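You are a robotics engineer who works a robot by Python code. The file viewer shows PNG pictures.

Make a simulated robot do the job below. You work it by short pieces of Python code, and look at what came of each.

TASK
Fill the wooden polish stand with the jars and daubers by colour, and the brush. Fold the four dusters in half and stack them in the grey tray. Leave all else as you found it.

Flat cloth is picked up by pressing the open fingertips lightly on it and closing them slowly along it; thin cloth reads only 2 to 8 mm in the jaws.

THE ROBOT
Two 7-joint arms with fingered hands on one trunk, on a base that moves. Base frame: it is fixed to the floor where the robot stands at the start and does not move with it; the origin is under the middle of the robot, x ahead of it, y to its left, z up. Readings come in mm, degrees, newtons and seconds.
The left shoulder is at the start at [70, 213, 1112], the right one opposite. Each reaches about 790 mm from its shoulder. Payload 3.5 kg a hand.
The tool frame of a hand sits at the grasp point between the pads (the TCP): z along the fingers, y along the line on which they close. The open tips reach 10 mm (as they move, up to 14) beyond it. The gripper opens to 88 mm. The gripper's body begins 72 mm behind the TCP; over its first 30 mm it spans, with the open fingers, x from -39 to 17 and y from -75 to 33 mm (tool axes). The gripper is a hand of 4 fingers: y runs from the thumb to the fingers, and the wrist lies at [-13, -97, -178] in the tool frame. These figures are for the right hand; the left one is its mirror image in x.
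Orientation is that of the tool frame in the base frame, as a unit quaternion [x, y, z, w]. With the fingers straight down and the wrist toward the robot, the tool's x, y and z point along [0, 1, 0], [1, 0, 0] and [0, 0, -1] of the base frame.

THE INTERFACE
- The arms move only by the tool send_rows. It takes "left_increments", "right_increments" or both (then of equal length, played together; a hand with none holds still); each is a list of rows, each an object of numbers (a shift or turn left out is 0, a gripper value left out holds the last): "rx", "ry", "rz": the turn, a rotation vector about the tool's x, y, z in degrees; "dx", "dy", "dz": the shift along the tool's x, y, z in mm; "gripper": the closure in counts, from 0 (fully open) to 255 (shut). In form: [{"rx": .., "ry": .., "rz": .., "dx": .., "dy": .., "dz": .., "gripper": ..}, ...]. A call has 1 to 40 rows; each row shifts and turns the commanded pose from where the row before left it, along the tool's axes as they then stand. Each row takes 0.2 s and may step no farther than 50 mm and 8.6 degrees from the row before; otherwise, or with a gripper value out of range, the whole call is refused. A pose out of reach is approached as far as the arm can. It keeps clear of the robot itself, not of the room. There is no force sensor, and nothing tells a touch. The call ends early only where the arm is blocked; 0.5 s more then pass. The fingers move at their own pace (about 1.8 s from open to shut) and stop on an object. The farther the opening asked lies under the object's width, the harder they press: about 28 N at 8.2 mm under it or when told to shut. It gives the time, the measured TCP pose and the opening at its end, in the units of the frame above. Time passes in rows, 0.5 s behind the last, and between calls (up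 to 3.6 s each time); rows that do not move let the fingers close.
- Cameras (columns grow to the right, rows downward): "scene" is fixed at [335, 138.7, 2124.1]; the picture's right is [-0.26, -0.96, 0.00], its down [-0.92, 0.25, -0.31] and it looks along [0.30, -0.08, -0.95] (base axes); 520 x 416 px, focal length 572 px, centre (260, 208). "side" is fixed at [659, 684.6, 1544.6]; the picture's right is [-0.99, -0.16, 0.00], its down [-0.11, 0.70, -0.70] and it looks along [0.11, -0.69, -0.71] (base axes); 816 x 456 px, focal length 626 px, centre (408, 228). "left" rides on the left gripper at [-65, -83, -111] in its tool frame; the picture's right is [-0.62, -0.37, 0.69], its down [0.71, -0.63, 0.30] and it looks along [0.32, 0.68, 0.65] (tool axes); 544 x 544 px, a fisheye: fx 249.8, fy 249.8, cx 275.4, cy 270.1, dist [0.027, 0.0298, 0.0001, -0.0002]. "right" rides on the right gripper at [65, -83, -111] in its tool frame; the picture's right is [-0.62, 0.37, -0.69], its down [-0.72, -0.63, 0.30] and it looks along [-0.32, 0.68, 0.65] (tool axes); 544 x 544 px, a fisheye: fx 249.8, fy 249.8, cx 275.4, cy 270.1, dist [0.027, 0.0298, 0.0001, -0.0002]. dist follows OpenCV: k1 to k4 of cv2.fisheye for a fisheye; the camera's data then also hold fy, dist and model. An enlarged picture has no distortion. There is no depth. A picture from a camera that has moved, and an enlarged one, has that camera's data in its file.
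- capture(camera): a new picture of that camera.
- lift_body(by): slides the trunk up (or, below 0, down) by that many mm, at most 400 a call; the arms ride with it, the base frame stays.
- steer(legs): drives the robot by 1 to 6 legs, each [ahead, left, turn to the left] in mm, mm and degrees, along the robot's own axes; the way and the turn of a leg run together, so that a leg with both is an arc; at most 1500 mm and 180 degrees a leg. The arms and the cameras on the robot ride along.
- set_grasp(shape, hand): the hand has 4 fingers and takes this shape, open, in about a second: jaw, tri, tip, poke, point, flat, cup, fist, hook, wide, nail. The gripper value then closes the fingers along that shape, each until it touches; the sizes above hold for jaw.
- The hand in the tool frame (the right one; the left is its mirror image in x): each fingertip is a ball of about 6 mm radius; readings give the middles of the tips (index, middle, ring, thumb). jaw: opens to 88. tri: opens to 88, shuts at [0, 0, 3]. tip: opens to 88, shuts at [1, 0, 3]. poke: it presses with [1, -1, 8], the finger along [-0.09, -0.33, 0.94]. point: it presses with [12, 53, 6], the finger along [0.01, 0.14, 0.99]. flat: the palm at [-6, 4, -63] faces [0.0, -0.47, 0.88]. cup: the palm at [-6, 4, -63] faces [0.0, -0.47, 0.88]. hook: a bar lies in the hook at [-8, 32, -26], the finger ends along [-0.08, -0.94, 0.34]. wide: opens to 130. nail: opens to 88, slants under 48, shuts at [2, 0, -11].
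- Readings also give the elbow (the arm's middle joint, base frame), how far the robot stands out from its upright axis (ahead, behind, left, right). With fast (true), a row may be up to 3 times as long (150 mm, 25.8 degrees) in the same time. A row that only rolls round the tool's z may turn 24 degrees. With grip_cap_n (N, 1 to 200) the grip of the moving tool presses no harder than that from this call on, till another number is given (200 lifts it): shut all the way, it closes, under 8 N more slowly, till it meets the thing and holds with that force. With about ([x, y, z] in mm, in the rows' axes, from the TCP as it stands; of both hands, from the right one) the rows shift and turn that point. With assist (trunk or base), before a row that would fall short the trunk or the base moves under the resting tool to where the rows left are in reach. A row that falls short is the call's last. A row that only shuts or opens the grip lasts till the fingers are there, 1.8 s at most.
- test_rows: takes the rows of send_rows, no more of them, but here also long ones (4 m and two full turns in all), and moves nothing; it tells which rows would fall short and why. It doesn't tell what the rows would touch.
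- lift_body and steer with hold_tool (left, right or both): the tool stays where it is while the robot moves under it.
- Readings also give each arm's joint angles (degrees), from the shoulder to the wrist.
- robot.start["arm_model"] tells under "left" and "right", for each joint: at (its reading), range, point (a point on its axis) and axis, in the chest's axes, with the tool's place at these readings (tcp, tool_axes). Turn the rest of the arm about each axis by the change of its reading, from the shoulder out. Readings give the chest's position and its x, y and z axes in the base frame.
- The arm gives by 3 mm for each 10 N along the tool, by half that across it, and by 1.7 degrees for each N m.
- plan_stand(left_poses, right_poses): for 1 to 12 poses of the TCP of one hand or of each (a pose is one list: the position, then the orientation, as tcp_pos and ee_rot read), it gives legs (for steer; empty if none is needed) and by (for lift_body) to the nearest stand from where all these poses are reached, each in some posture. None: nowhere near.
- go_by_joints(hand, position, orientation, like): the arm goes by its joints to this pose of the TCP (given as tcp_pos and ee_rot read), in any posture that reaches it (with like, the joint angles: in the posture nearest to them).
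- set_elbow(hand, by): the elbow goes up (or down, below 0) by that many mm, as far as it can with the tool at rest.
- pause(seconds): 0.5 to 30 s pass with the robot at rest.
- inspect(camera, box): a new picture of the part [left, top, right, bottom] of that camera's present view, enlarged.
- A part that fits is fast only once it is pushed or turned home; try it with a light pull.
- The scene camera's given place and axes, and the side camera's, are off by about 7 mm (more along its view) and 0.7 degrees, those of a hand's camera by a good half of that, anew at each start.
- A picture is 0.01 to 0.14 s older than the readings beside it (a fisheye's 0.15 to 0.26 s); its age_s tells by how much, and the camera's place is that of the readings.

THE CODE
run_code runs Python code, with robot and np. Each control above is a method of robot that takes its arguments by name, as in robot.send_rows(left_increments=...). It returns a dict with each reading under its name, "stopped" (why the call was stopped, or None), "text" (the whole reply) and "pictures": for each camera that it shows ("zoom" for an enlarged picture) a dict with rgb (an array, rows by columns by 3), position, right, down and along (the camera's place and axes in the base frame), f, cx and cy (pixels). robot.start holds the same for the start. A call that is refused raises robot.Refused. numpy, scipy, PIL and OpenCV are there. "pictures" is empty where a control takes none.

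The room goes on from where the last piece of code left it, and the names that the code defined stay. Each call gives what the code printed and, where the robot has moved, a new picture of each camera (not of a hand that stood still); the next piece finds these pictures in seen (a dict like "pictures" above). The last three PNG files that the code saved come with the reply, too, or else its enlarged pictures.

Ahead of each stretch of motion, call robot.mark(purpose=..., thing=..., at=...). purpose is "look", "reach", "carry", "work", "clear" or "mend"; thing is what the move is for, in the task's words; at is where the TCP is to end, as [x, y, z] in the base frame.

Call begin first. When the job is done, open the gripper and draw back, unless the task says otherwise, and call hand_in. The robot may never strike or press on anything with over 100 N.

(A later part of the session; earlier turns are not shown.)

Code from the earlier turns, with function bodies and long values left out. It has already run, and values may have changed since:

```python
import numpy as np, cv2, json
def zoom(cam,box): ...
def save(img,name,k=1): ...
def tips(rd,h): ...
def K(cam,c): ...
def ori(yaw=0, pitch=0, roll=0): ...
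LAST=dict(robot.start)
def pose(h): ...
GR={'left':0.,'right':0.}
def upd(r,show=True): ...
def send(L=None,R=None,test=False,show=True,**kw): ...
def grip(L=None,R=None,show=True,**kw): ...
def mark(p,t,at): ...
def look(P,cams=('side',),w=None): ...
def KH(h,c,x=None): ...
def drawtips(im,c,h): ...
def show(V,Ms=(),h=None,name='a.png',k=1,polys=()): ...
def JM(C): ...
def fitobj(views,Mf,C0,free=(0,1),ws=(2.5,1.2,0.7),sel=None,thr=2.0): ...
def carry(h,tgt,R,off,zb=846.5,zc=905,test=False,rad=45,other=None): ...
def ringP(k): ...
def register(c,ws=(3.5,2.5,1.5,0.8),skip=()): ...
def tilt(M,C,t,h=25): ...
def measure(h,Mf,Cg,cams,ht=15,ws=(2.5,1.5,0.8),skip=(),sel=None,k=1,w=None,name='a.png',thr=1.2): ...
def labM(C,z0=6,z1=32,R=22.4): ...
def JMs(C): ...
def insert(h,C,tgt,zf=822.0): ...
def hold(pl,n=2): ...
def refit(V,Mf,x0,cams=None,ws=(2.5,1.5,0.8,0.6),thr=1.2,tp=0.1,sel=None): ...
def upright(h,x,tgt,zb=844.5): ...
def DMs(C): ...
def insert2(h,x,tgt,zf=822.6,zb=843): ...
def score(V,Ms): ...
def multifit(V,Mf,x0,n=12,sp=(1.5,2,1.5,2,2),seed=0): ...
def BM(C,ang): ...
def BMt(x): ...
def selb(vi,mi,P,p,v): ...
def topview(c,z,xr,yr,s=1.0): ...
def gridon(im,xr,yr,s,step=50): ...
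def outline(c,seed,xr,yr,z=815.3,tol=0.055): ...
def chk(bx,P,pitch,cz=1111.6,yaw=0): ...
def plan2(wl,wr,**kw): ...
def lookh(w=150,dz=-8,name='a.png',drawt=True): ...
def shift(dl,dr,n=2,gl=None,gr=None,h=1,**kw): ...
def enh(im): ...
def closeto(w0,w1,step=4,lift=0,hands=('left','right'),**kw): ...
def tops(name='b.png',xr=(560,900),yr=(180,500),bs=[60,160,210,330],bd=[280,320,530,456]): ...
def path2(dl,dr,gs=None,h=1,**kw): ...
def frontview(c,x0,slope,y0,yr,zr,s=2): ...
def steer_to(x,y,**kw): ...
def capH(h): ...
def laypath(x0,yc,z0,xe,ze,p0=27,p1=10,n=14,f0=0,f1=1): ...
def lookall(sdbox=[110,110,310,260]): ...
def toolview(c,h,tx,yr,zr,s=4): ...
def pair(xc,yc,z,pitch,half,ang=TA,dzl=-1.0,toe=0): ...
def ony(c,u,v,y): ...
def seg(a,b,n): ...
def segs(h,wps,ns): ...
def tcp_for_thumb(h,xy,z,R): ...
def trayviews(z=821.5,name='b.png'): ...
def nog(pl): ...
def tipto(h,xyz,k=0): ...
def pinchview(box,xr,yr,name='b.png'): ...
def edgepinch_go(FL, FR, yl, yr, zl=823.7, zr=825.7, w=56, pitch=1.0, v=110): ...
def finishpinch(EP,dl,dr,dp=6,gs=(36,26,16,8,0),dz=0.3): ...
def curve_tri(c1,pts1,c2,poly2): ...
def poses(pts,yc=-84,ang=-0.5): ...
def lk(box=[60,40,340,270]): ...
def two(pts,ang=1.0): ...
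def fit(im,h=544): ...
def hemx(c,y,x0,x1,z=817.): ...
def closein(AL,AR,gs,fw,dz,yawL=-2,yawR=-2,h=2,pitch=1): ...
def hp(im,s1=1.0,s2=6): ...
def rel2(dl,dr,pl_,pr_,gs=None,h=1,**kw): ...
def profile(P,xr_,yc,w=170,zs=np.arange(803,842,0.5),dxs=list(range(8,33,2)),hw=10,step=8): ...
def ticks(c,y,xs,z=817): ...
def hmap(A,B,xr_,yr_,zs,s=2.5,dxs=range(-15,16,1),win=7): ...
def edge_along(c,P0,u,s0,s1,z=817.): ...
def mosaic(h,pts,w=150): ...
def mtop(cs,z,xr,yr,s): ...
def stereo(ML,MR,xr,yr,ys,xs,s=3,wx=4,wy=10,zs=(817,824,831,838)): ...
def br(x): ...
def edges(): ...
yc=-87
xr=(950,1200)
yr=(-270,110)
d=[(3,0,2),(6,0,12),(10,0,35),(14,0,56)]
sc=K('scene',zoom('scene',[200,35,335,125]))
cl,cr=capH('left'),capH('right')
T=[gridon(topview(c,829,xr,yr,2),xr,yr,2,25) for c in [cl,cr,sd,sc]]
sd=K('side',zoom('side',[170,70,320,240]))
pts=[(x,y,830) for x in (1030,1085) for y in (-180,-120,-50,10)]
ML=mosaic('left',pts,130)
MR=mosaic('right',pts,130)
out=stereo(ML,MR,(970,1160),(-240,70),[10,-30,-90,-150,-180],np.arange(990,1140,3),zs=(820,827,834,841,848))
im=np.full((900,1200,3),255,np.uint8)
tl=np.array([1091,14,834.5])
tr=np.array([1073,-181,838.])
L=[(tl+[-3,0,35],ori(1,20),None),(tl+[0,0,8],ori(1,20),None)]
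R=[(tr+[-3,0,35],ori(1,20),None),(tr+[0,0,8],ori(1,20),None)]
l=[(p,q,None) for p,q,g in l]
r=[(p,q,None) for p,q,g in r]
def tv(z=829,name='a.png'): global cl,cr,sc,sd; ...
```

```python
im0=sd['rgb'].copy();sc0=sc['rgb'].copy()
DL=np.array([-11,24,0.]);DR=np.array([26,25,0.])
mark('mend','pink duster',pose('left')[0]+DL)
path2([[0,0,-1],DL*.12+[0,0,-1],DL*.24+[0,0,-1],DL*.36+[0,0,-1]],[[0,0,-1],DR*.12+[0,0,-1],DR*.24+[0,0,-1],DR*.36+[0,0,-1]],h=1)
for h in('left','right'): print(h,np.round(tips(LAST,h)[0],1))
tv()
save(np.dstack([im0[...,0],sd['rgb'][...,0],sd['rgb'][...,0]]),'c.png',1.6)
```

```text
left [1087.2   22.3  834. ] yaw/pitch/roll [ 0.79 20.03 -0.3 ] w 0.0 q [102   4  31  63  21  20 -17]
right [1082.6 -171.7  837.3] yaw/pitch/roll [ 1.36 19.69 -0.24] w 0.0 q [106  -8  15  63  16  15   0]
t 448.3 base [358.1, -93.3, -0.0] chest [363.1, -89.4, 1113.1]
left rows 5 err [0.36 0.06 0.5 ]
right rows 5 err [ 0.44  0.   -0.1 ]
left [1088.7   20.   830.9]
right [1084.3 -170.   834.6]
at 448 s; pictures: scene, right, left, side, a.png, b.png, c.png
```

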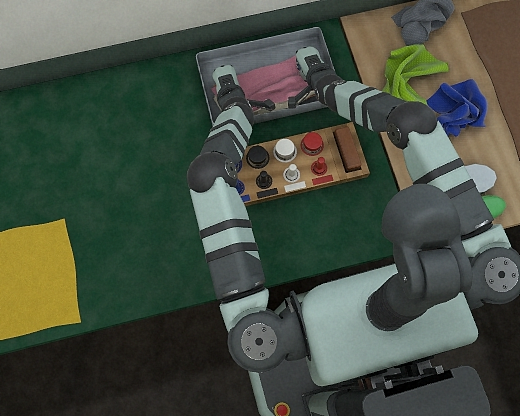

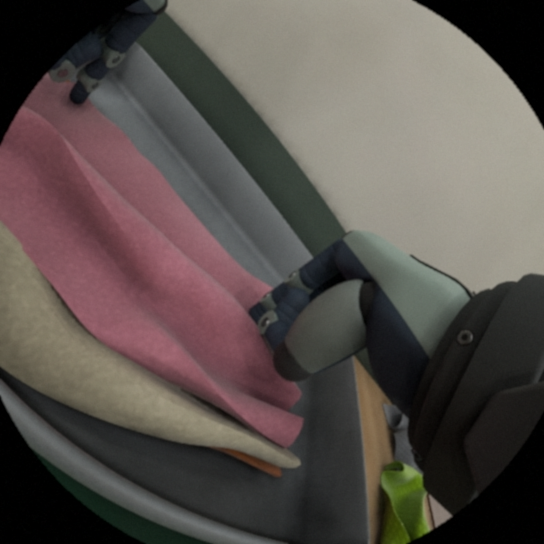

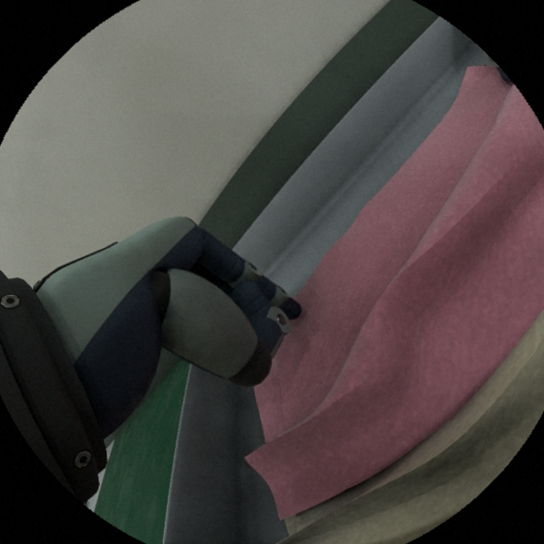

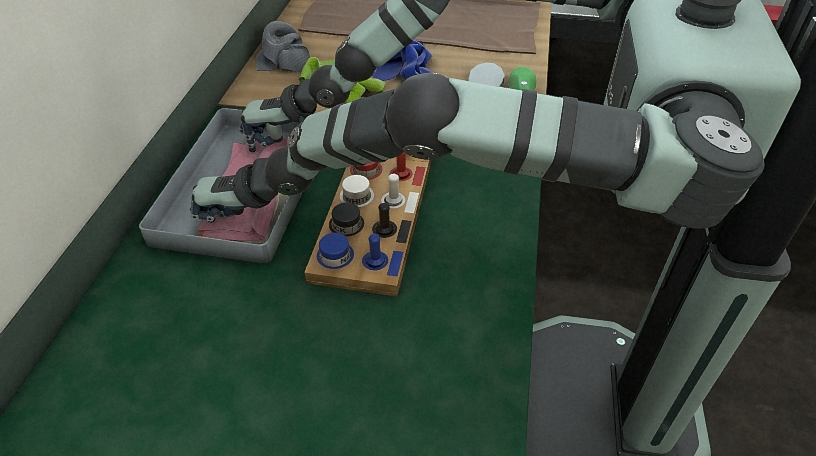

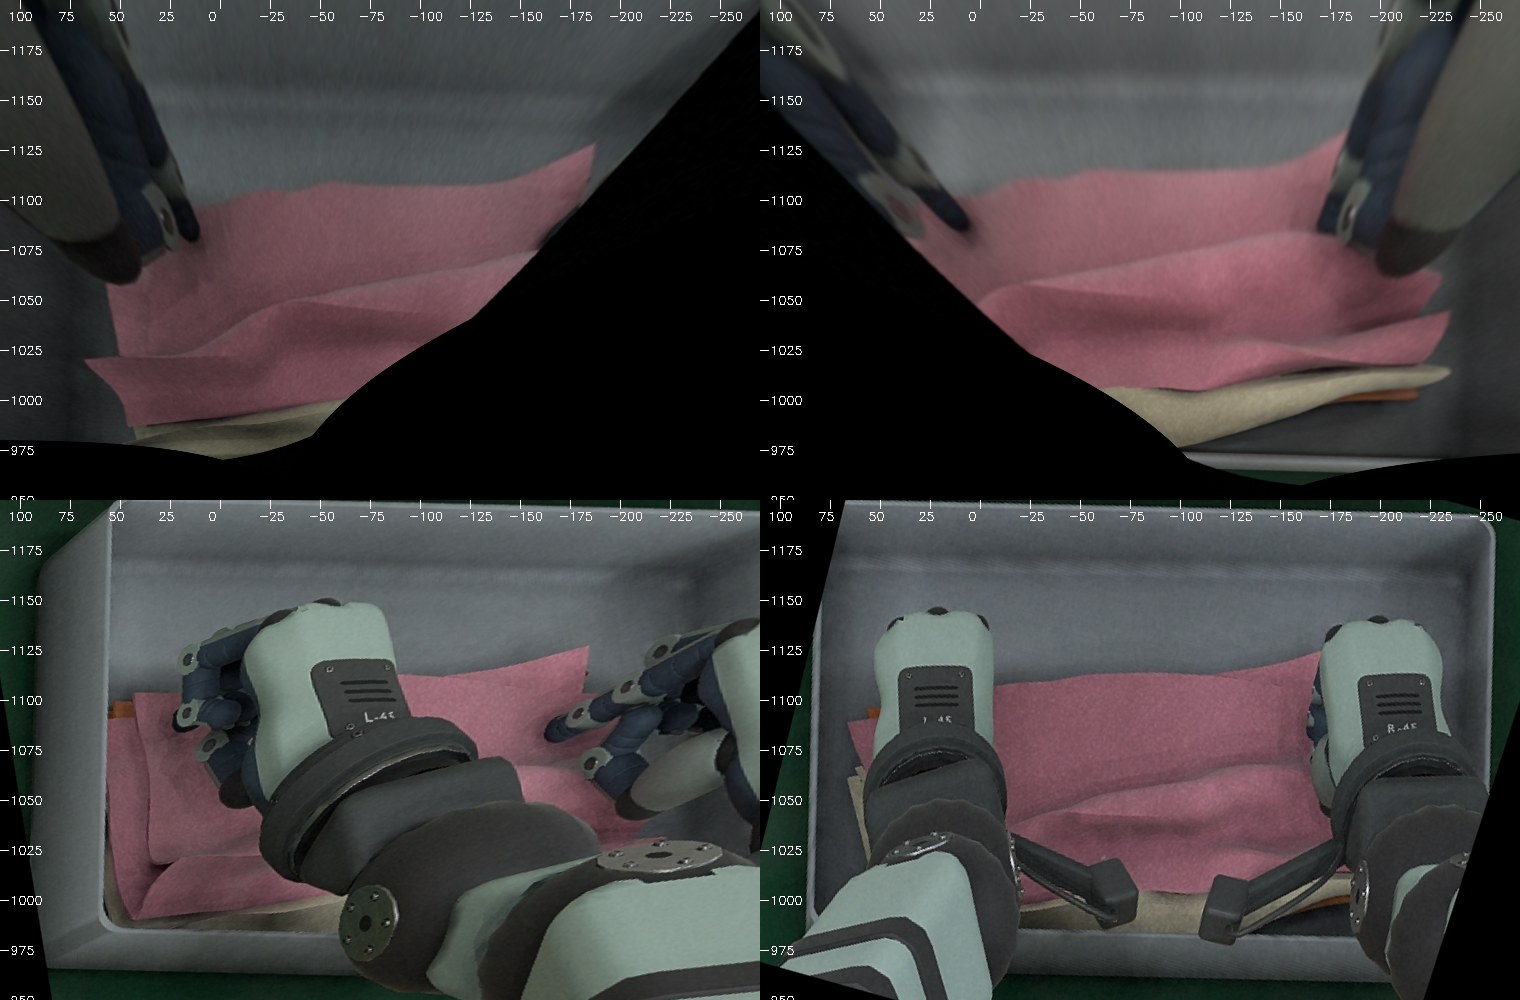

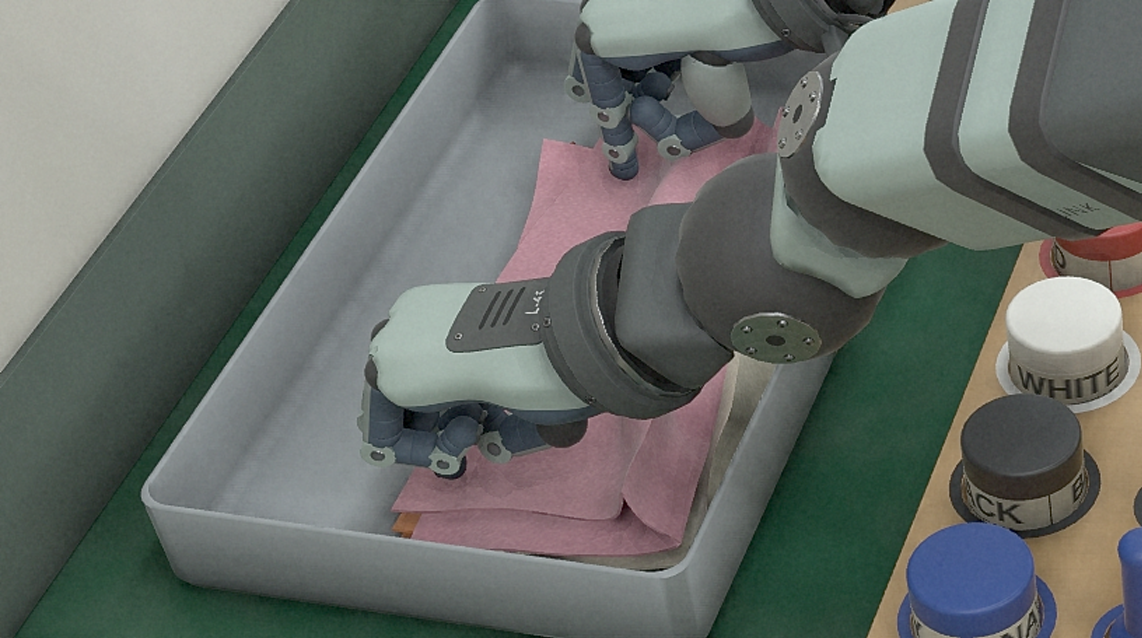

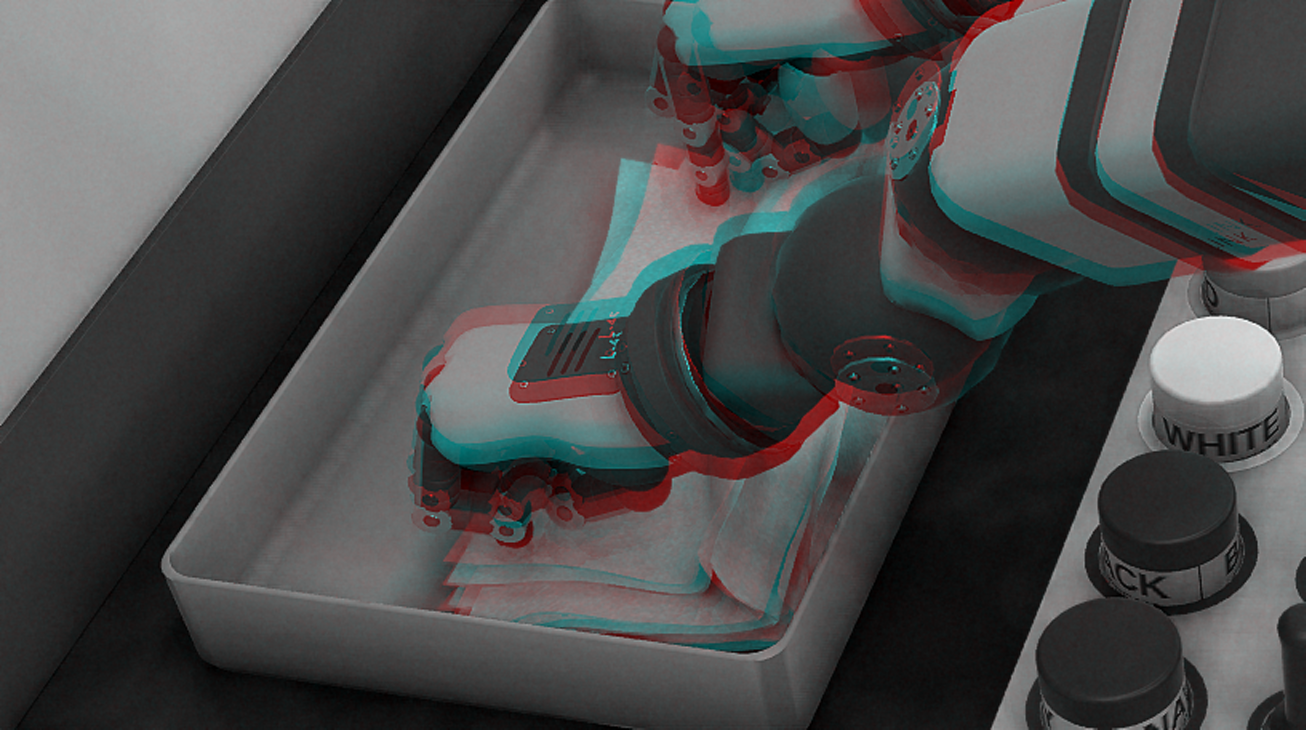

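```python
DL=np.array([19,-11,0.]);DR=np.array([-5,-10,0.])
mark('mend','pink duster',pose('left')[0]+DL)
fs=[.15,.4,.65,.88,1]
path2([DL*f for f in fs],[DR*f for f in fs],h=1)
for h in('left','right'): print(h,np.round(tips(LAST,h)[0],1))
tv()
```

```text
left [1106.2   11.3  833.3] yaw/pitch/roll [ 0.79 20.03 -0.3 ] w 0.0 q [ 99   0  31  53  21  15 -18]
right [1078.1 -182.1  837.2] yaw/pitch/roll [ 1.43 19.79 -0.17] w 0.0 q [107  -7  14  66  15  16   0]
t 449.6 base [358.1, -93.2, -0.0] chest [363.4, -89.4, 1113.1]
left rows 6 err [ 0.   0.  -0.7]
right rows 6 err [ 0.5 -0.4 -0.1]
left [1107.7    9.   830.2]
right [1079.1 -180.1  834.6]
at 450 s; pictures: scene, right, left, side, a.png, b.png
```

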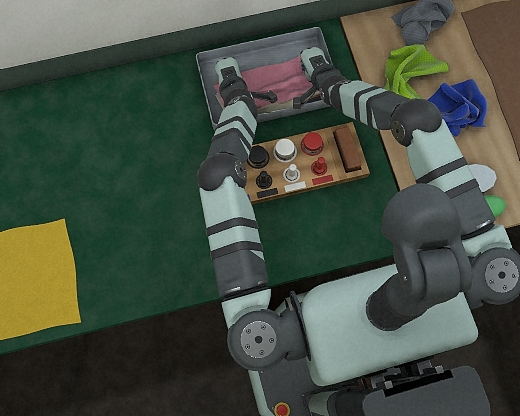

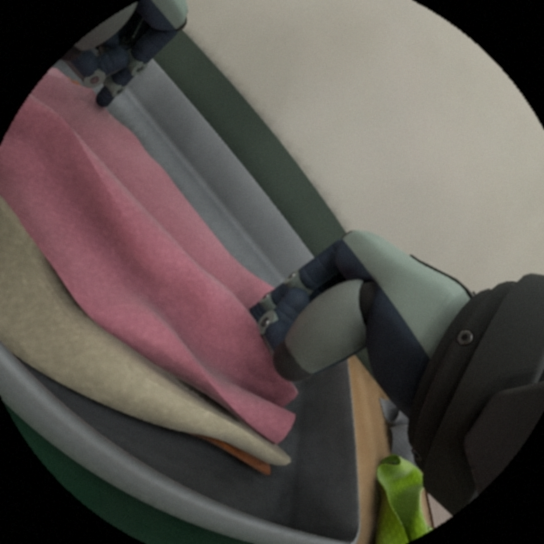

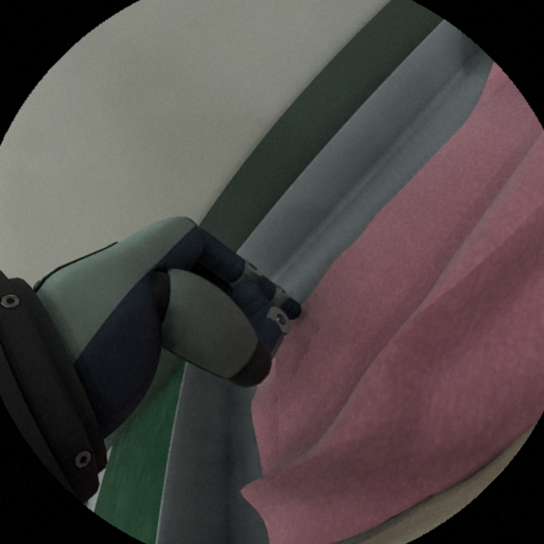

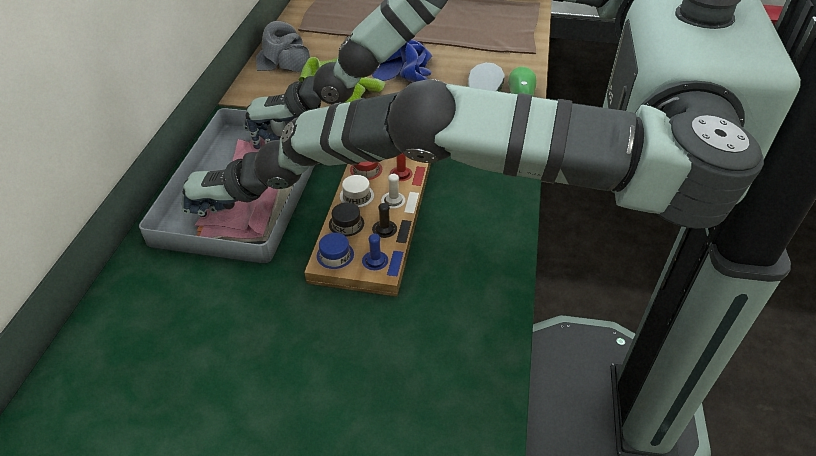

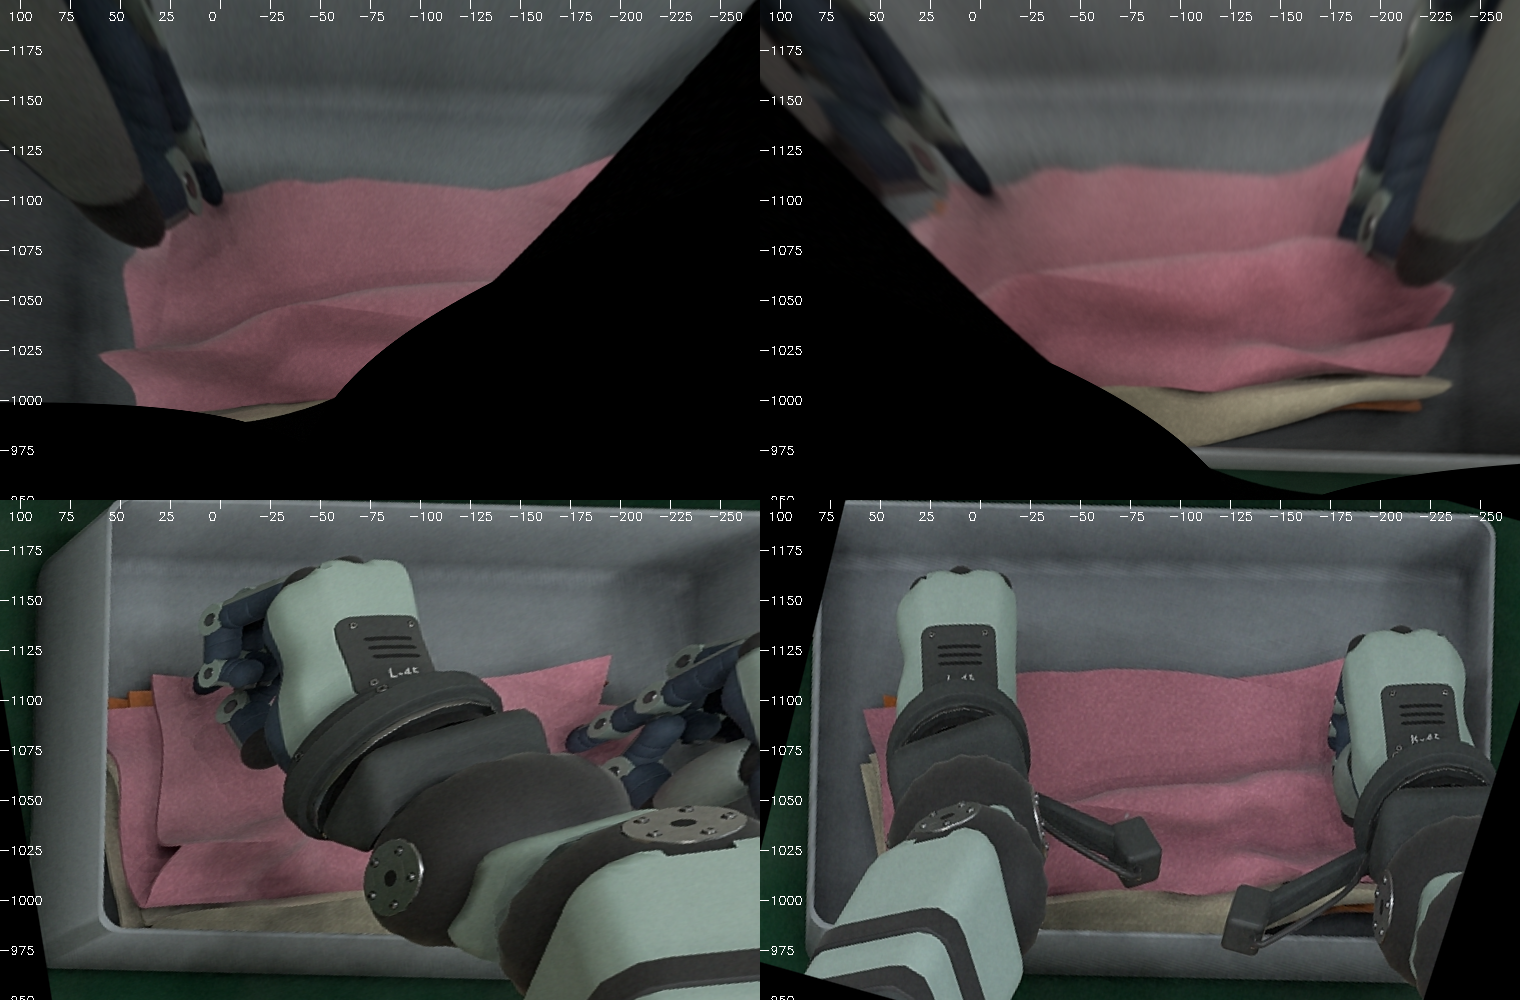

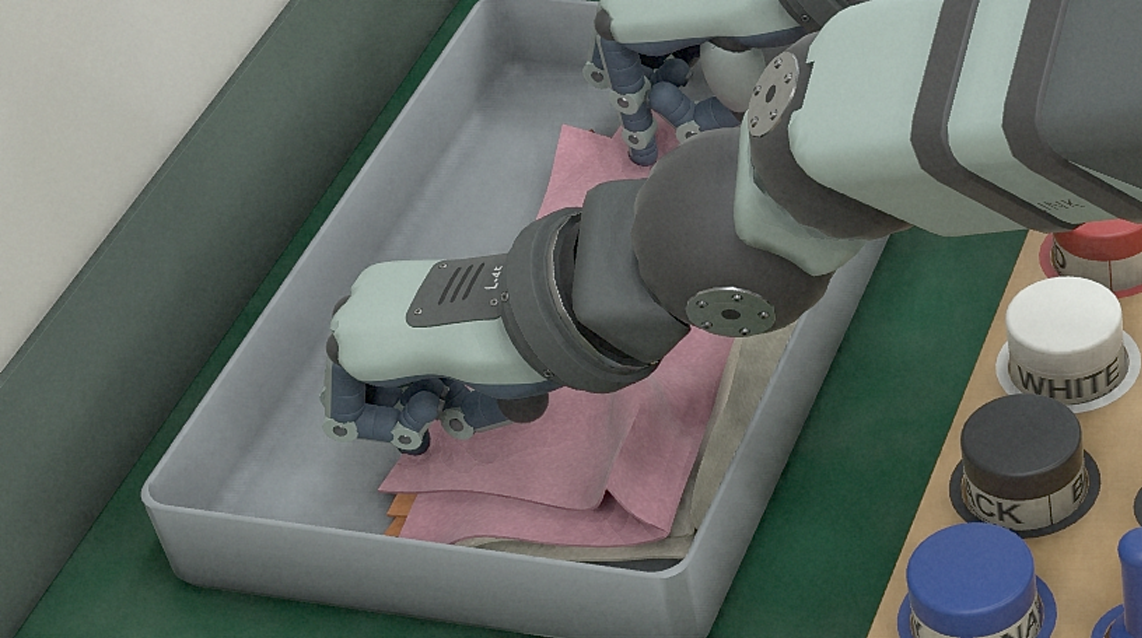

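```python
PL,RL=pose('left');PR,RR=pose('right')
tl=np.array([1091,12,832.5]);tr=np.array([1110,-184,833.5])
mark('mend','pink duster',tr)
L=segs('left',[(PL+[-1,0,8],None,None),((PL+tl)/2+[0,0,13],None,None),(tl+[0,0,10],None,None),(tl+[0,0,4],None,None),(tl,None,None)],[1]*5)
R=segs('right',[(PR+[2,0,9],None,None),((PR+tr)/2+[0,0,15],None,None),(tr+[0,0,13],None,None),(tr+[0,0,5],None,None),(tr,None,None)],[1]*5)
nog=lambda l:[(p,q,None) for p,q,g in l]
send(nog(hold(L,1)),nog(hold(R,1)))
for h in('left','right'): print(h,np.round(tips(LAST,h)[0],1))
tv()
```

```text
left [1091.4   12.1  833.3] yaw/pitch/roll [ 0.79 20.03 -0.3 ] w 0.0 q [101   2  31  60  22  19 -17]
right [1109.9 -183.7  833.9] yaw/pitch/roll [ 1.33 20.2  -0.07] w 0.0 q [100  -8  13  51  13   9  -3]
t 451.2 base [358.1, -93.2, -0.0] chest [363.2, -89.4, 1113.1]
left rows 6 err [0.4 0.1 0.8]
right rows 6 err [-0.1  0.3  0.4]
left [1092.9    9.8  830.2]
right [1110.5 -181.9  832.3]
at 451 s; pictures: scene, right, left, side, a.png, b.png
```

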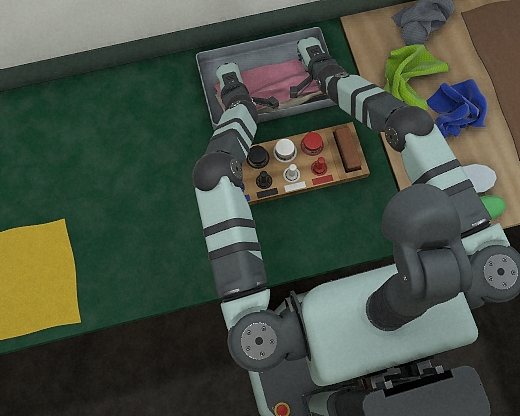

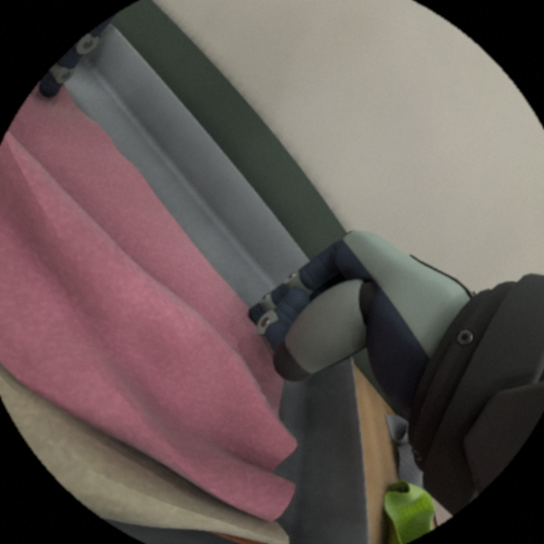

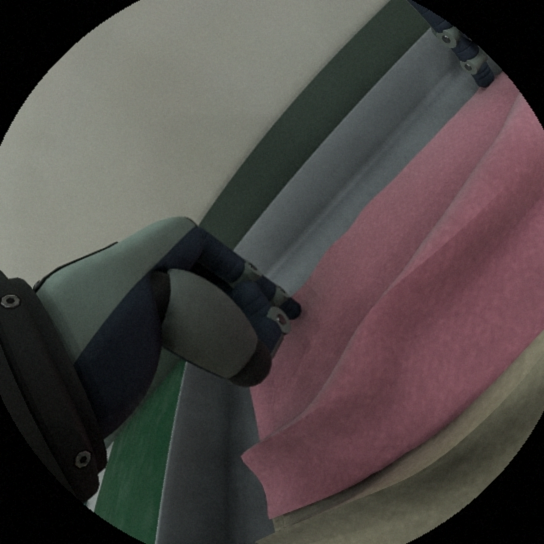

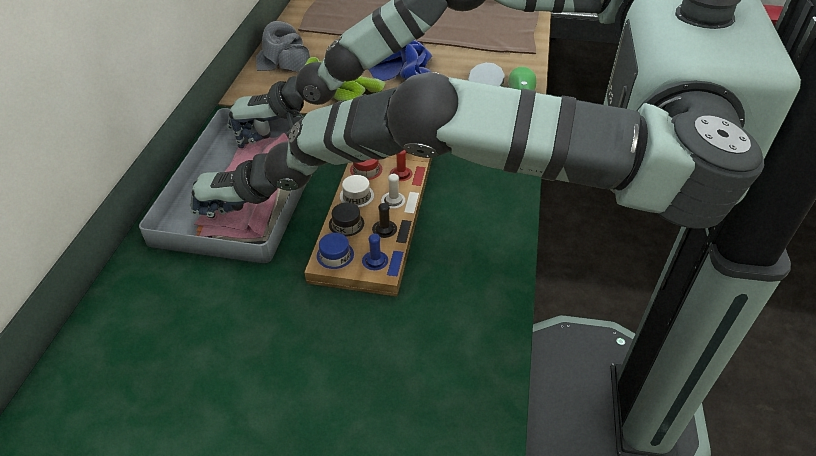

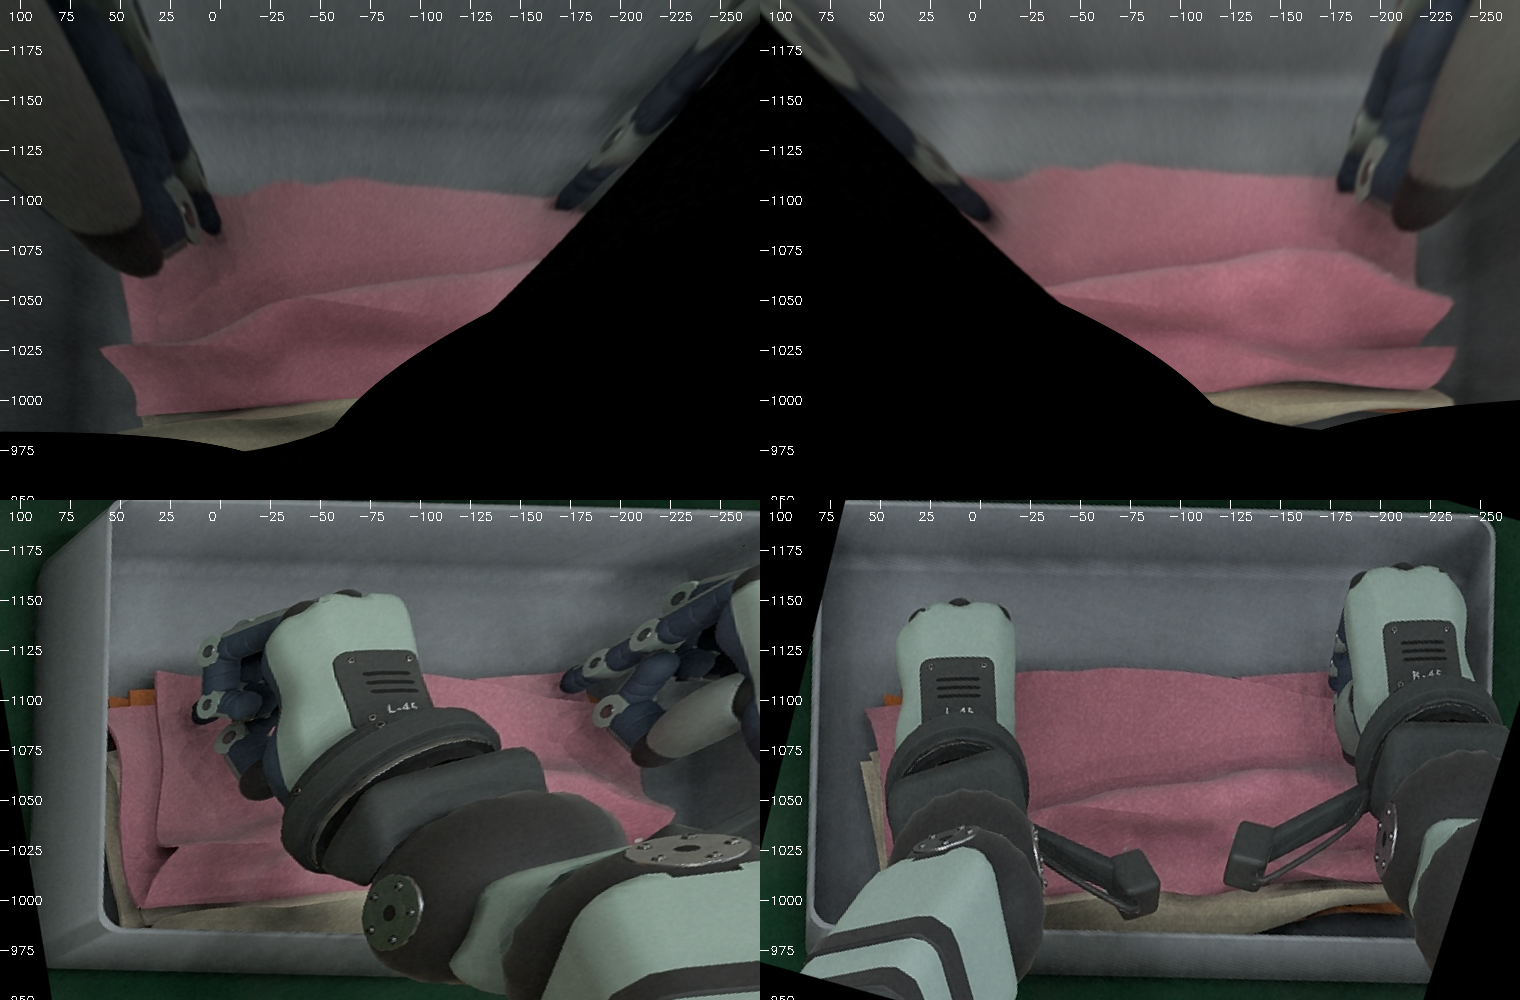

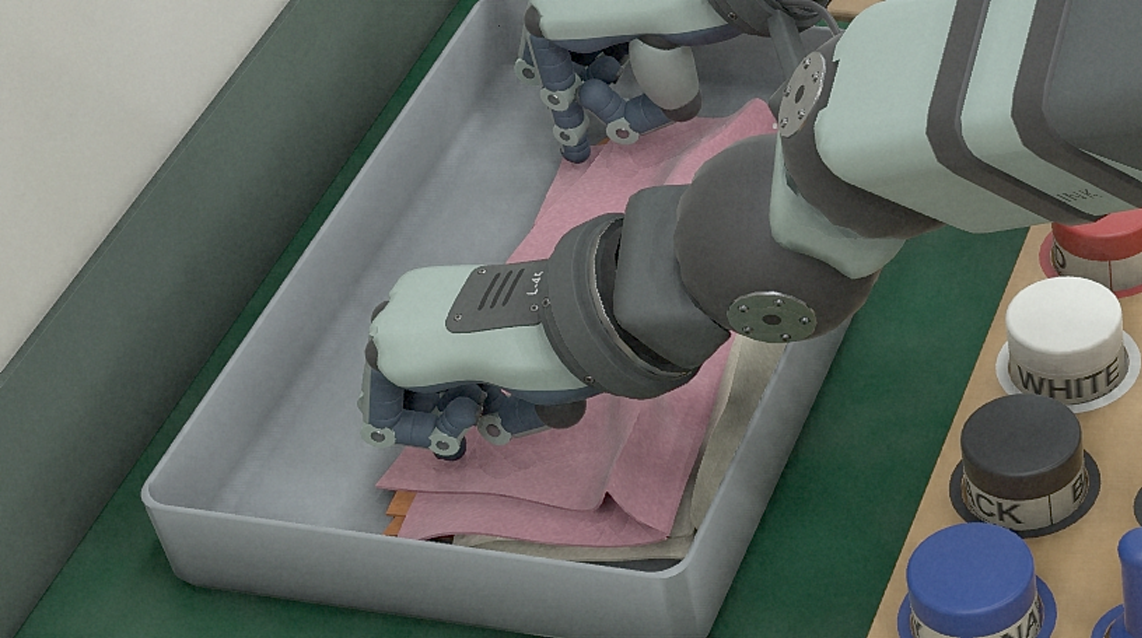

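```python
im0=sd['rgb'].copy()
DL=np.array([-2,11,0.])
mark('mend','pink duster',pose('left')[0]+DL)
path2([[0,0,0],DL*.25,DL*.6,DL],[[0,0,-1.8]]*4,h=1)
for h in('left','right'): print(h,np.round(tips(LAST,h)[0],1))
tv()
save(np.dstack([im0[...,0],sd['rgb'][...,0],sd['rgb'][...,0]]),'c.png',1.6)
```

```text
left [1088.7   23.1  833.3] yaw/pitch/roll [ 0.79 20.03 -0.3 ] w 0.0 q [102   3  30  62  20  19 -17]
right [1110.2 -184.1  832.3] yaw/pitch/roll [ 1.31 20.12  0.01] w 0.0 q [100  -8  13  51  13   9  -3]
t 452.3 base [358.1, -93.3, -0.0] chest [363.0, -89.3, 1113.1]
left rows 5 err [-0.7  0.   0. ]
right rows 5 err [ 0.3 -0.4  0.2]
left [1088.1   21.   831.3]
right [1112.4 -181.5  829.7]
at 452 s; pictures: scene, left, side, a.png, b.png, c.png
```

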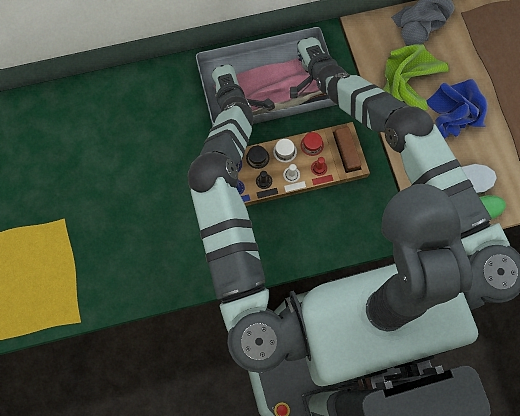

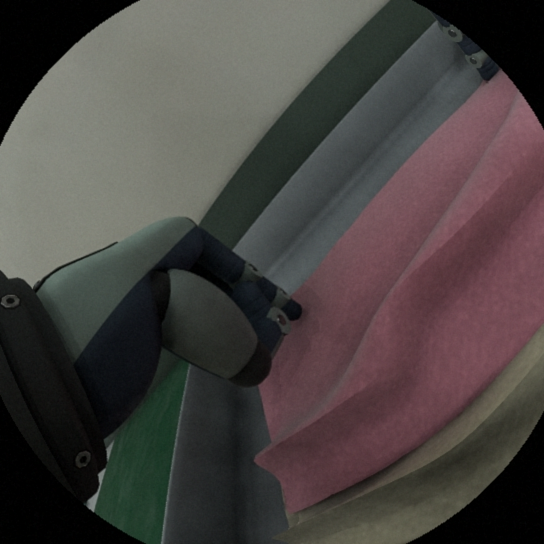

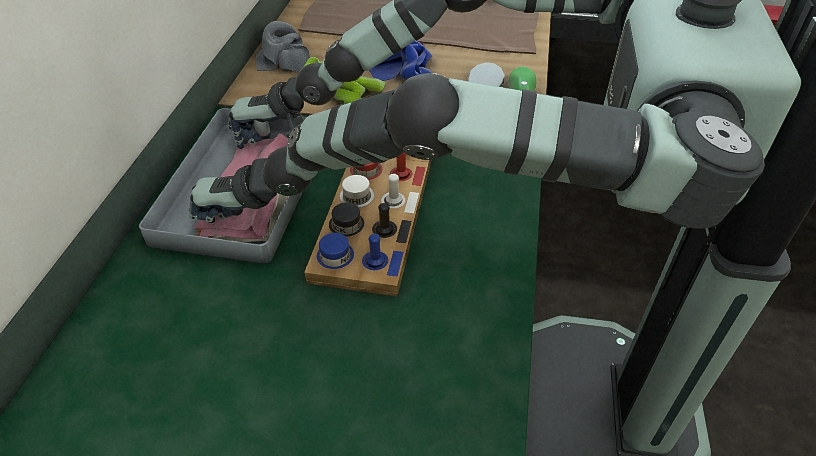

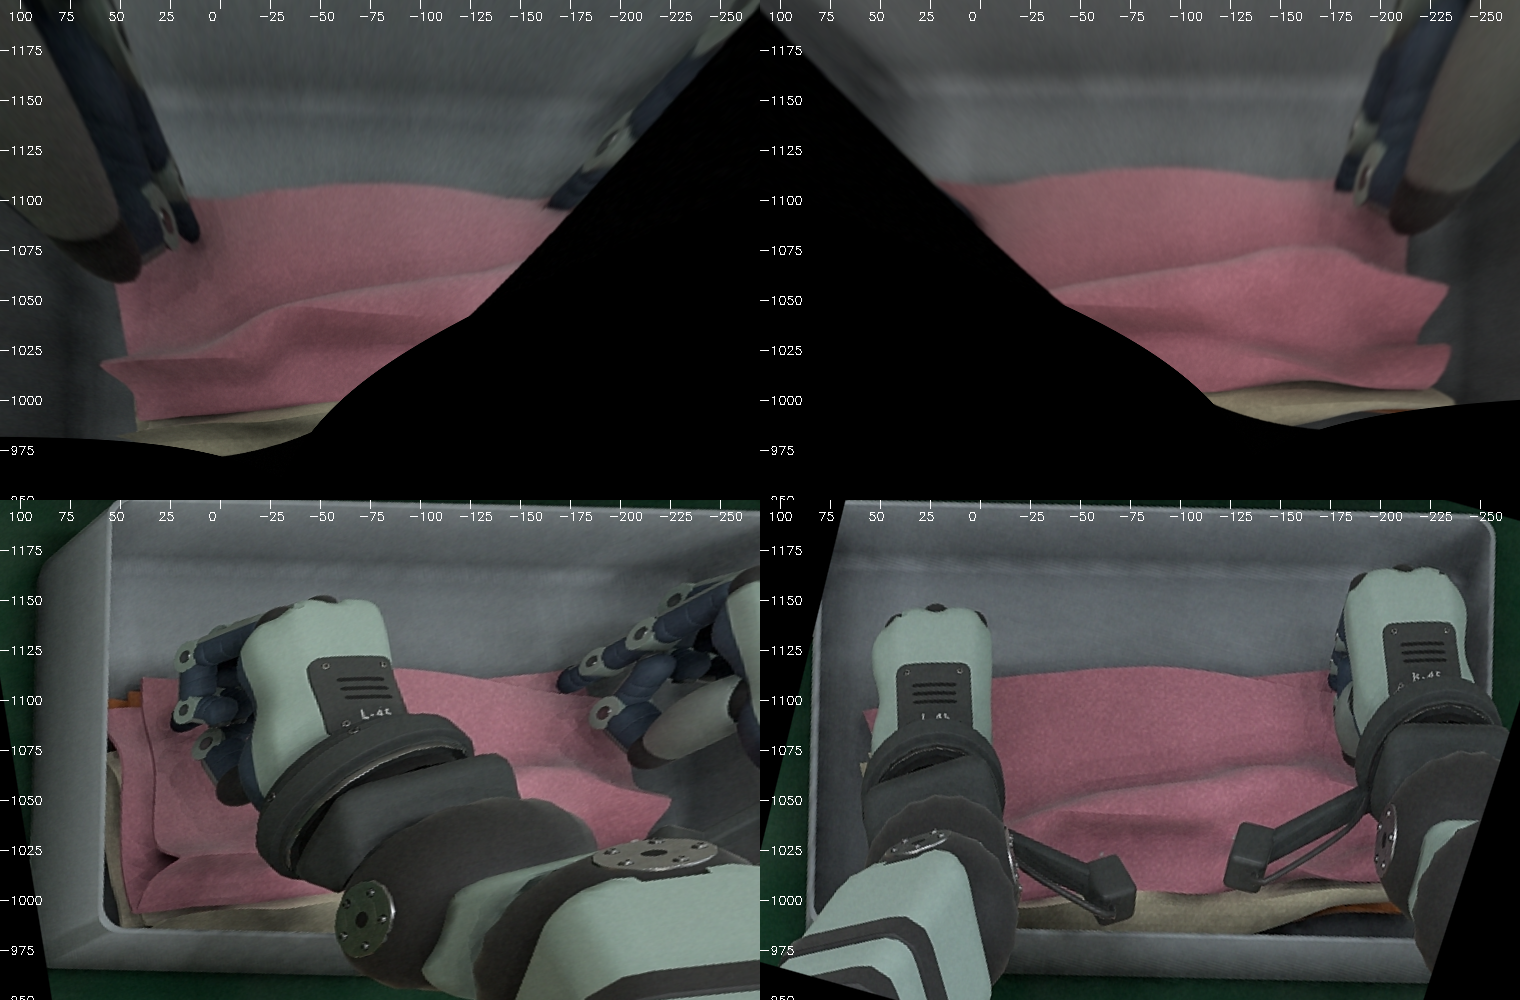

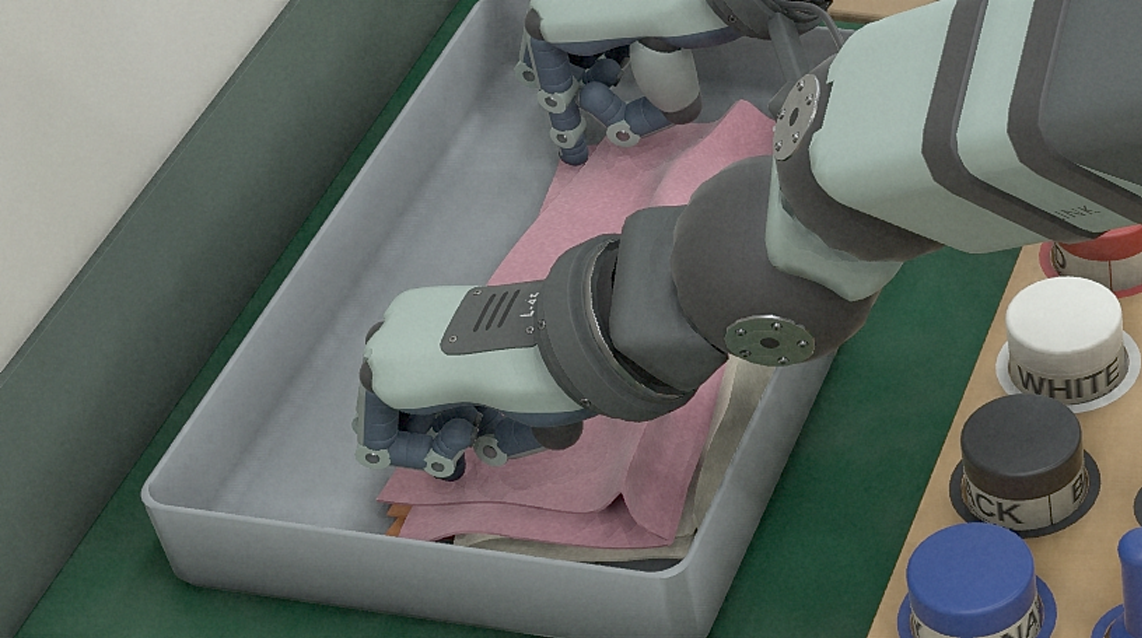

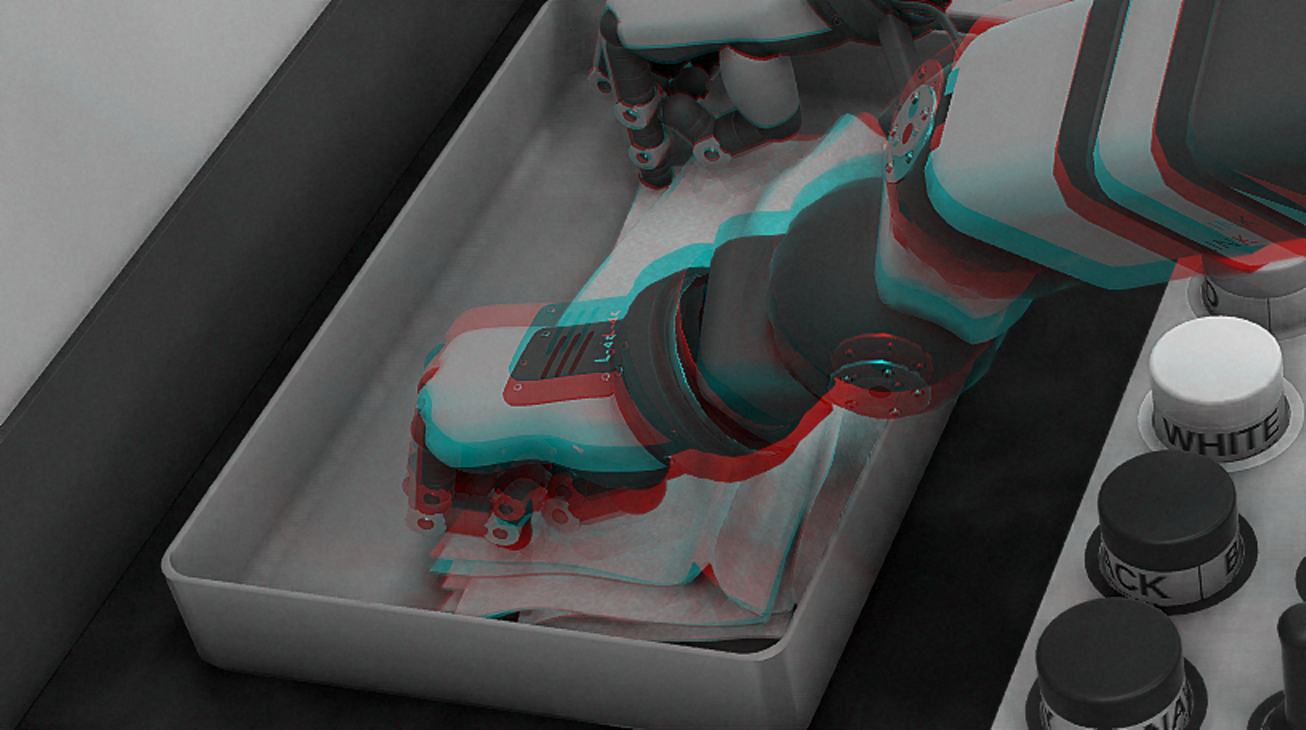

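```python
im0=sd['rgb'].copy()
DL=np.array([-4,17,0.]);dz=np.array([0,0,-0.6])
mark('mend','pink duster',pose('left')[0]+DL)
path2([DL*f+dz for f in (.1,.3,.55,.8,1)],[[0,0,-1.]]*5,h=1)
for h in('left','right'): print(h,np.round(tips(LAST,h)[0],1))
tv()
save(np.dstack([im0[...,0],sd['rgb'][...,0],sd['rgb'][...,0]]),'c.png',1.6)
```

```text
left [1084.3   40.9  832.7] yaw/pitch/roll [ 0.79 20.03 -0.3 ] w 0.0 q [103   6  29  65  18  20 -18]
right [1110.1 -183.8  831.9] yaw/pitch/roll [ 1.33 20.2  -0.07] w 0.0 q [100  -8  13  51  13   9  -3]
t 453.9 base [358.1, -93.2, -0.0] chest [362.9, -89.2, 1113.1]
left rows 6 err [-0.4  0.8  0. ]
right rows 6 err [-0.1  0.3  0.6]
left [1085.2   39.1  831.3]
right [1112.3 -181.3  829.3]
at 454 s; pictures: scene, left, side, a.png, b.png, c.png
```

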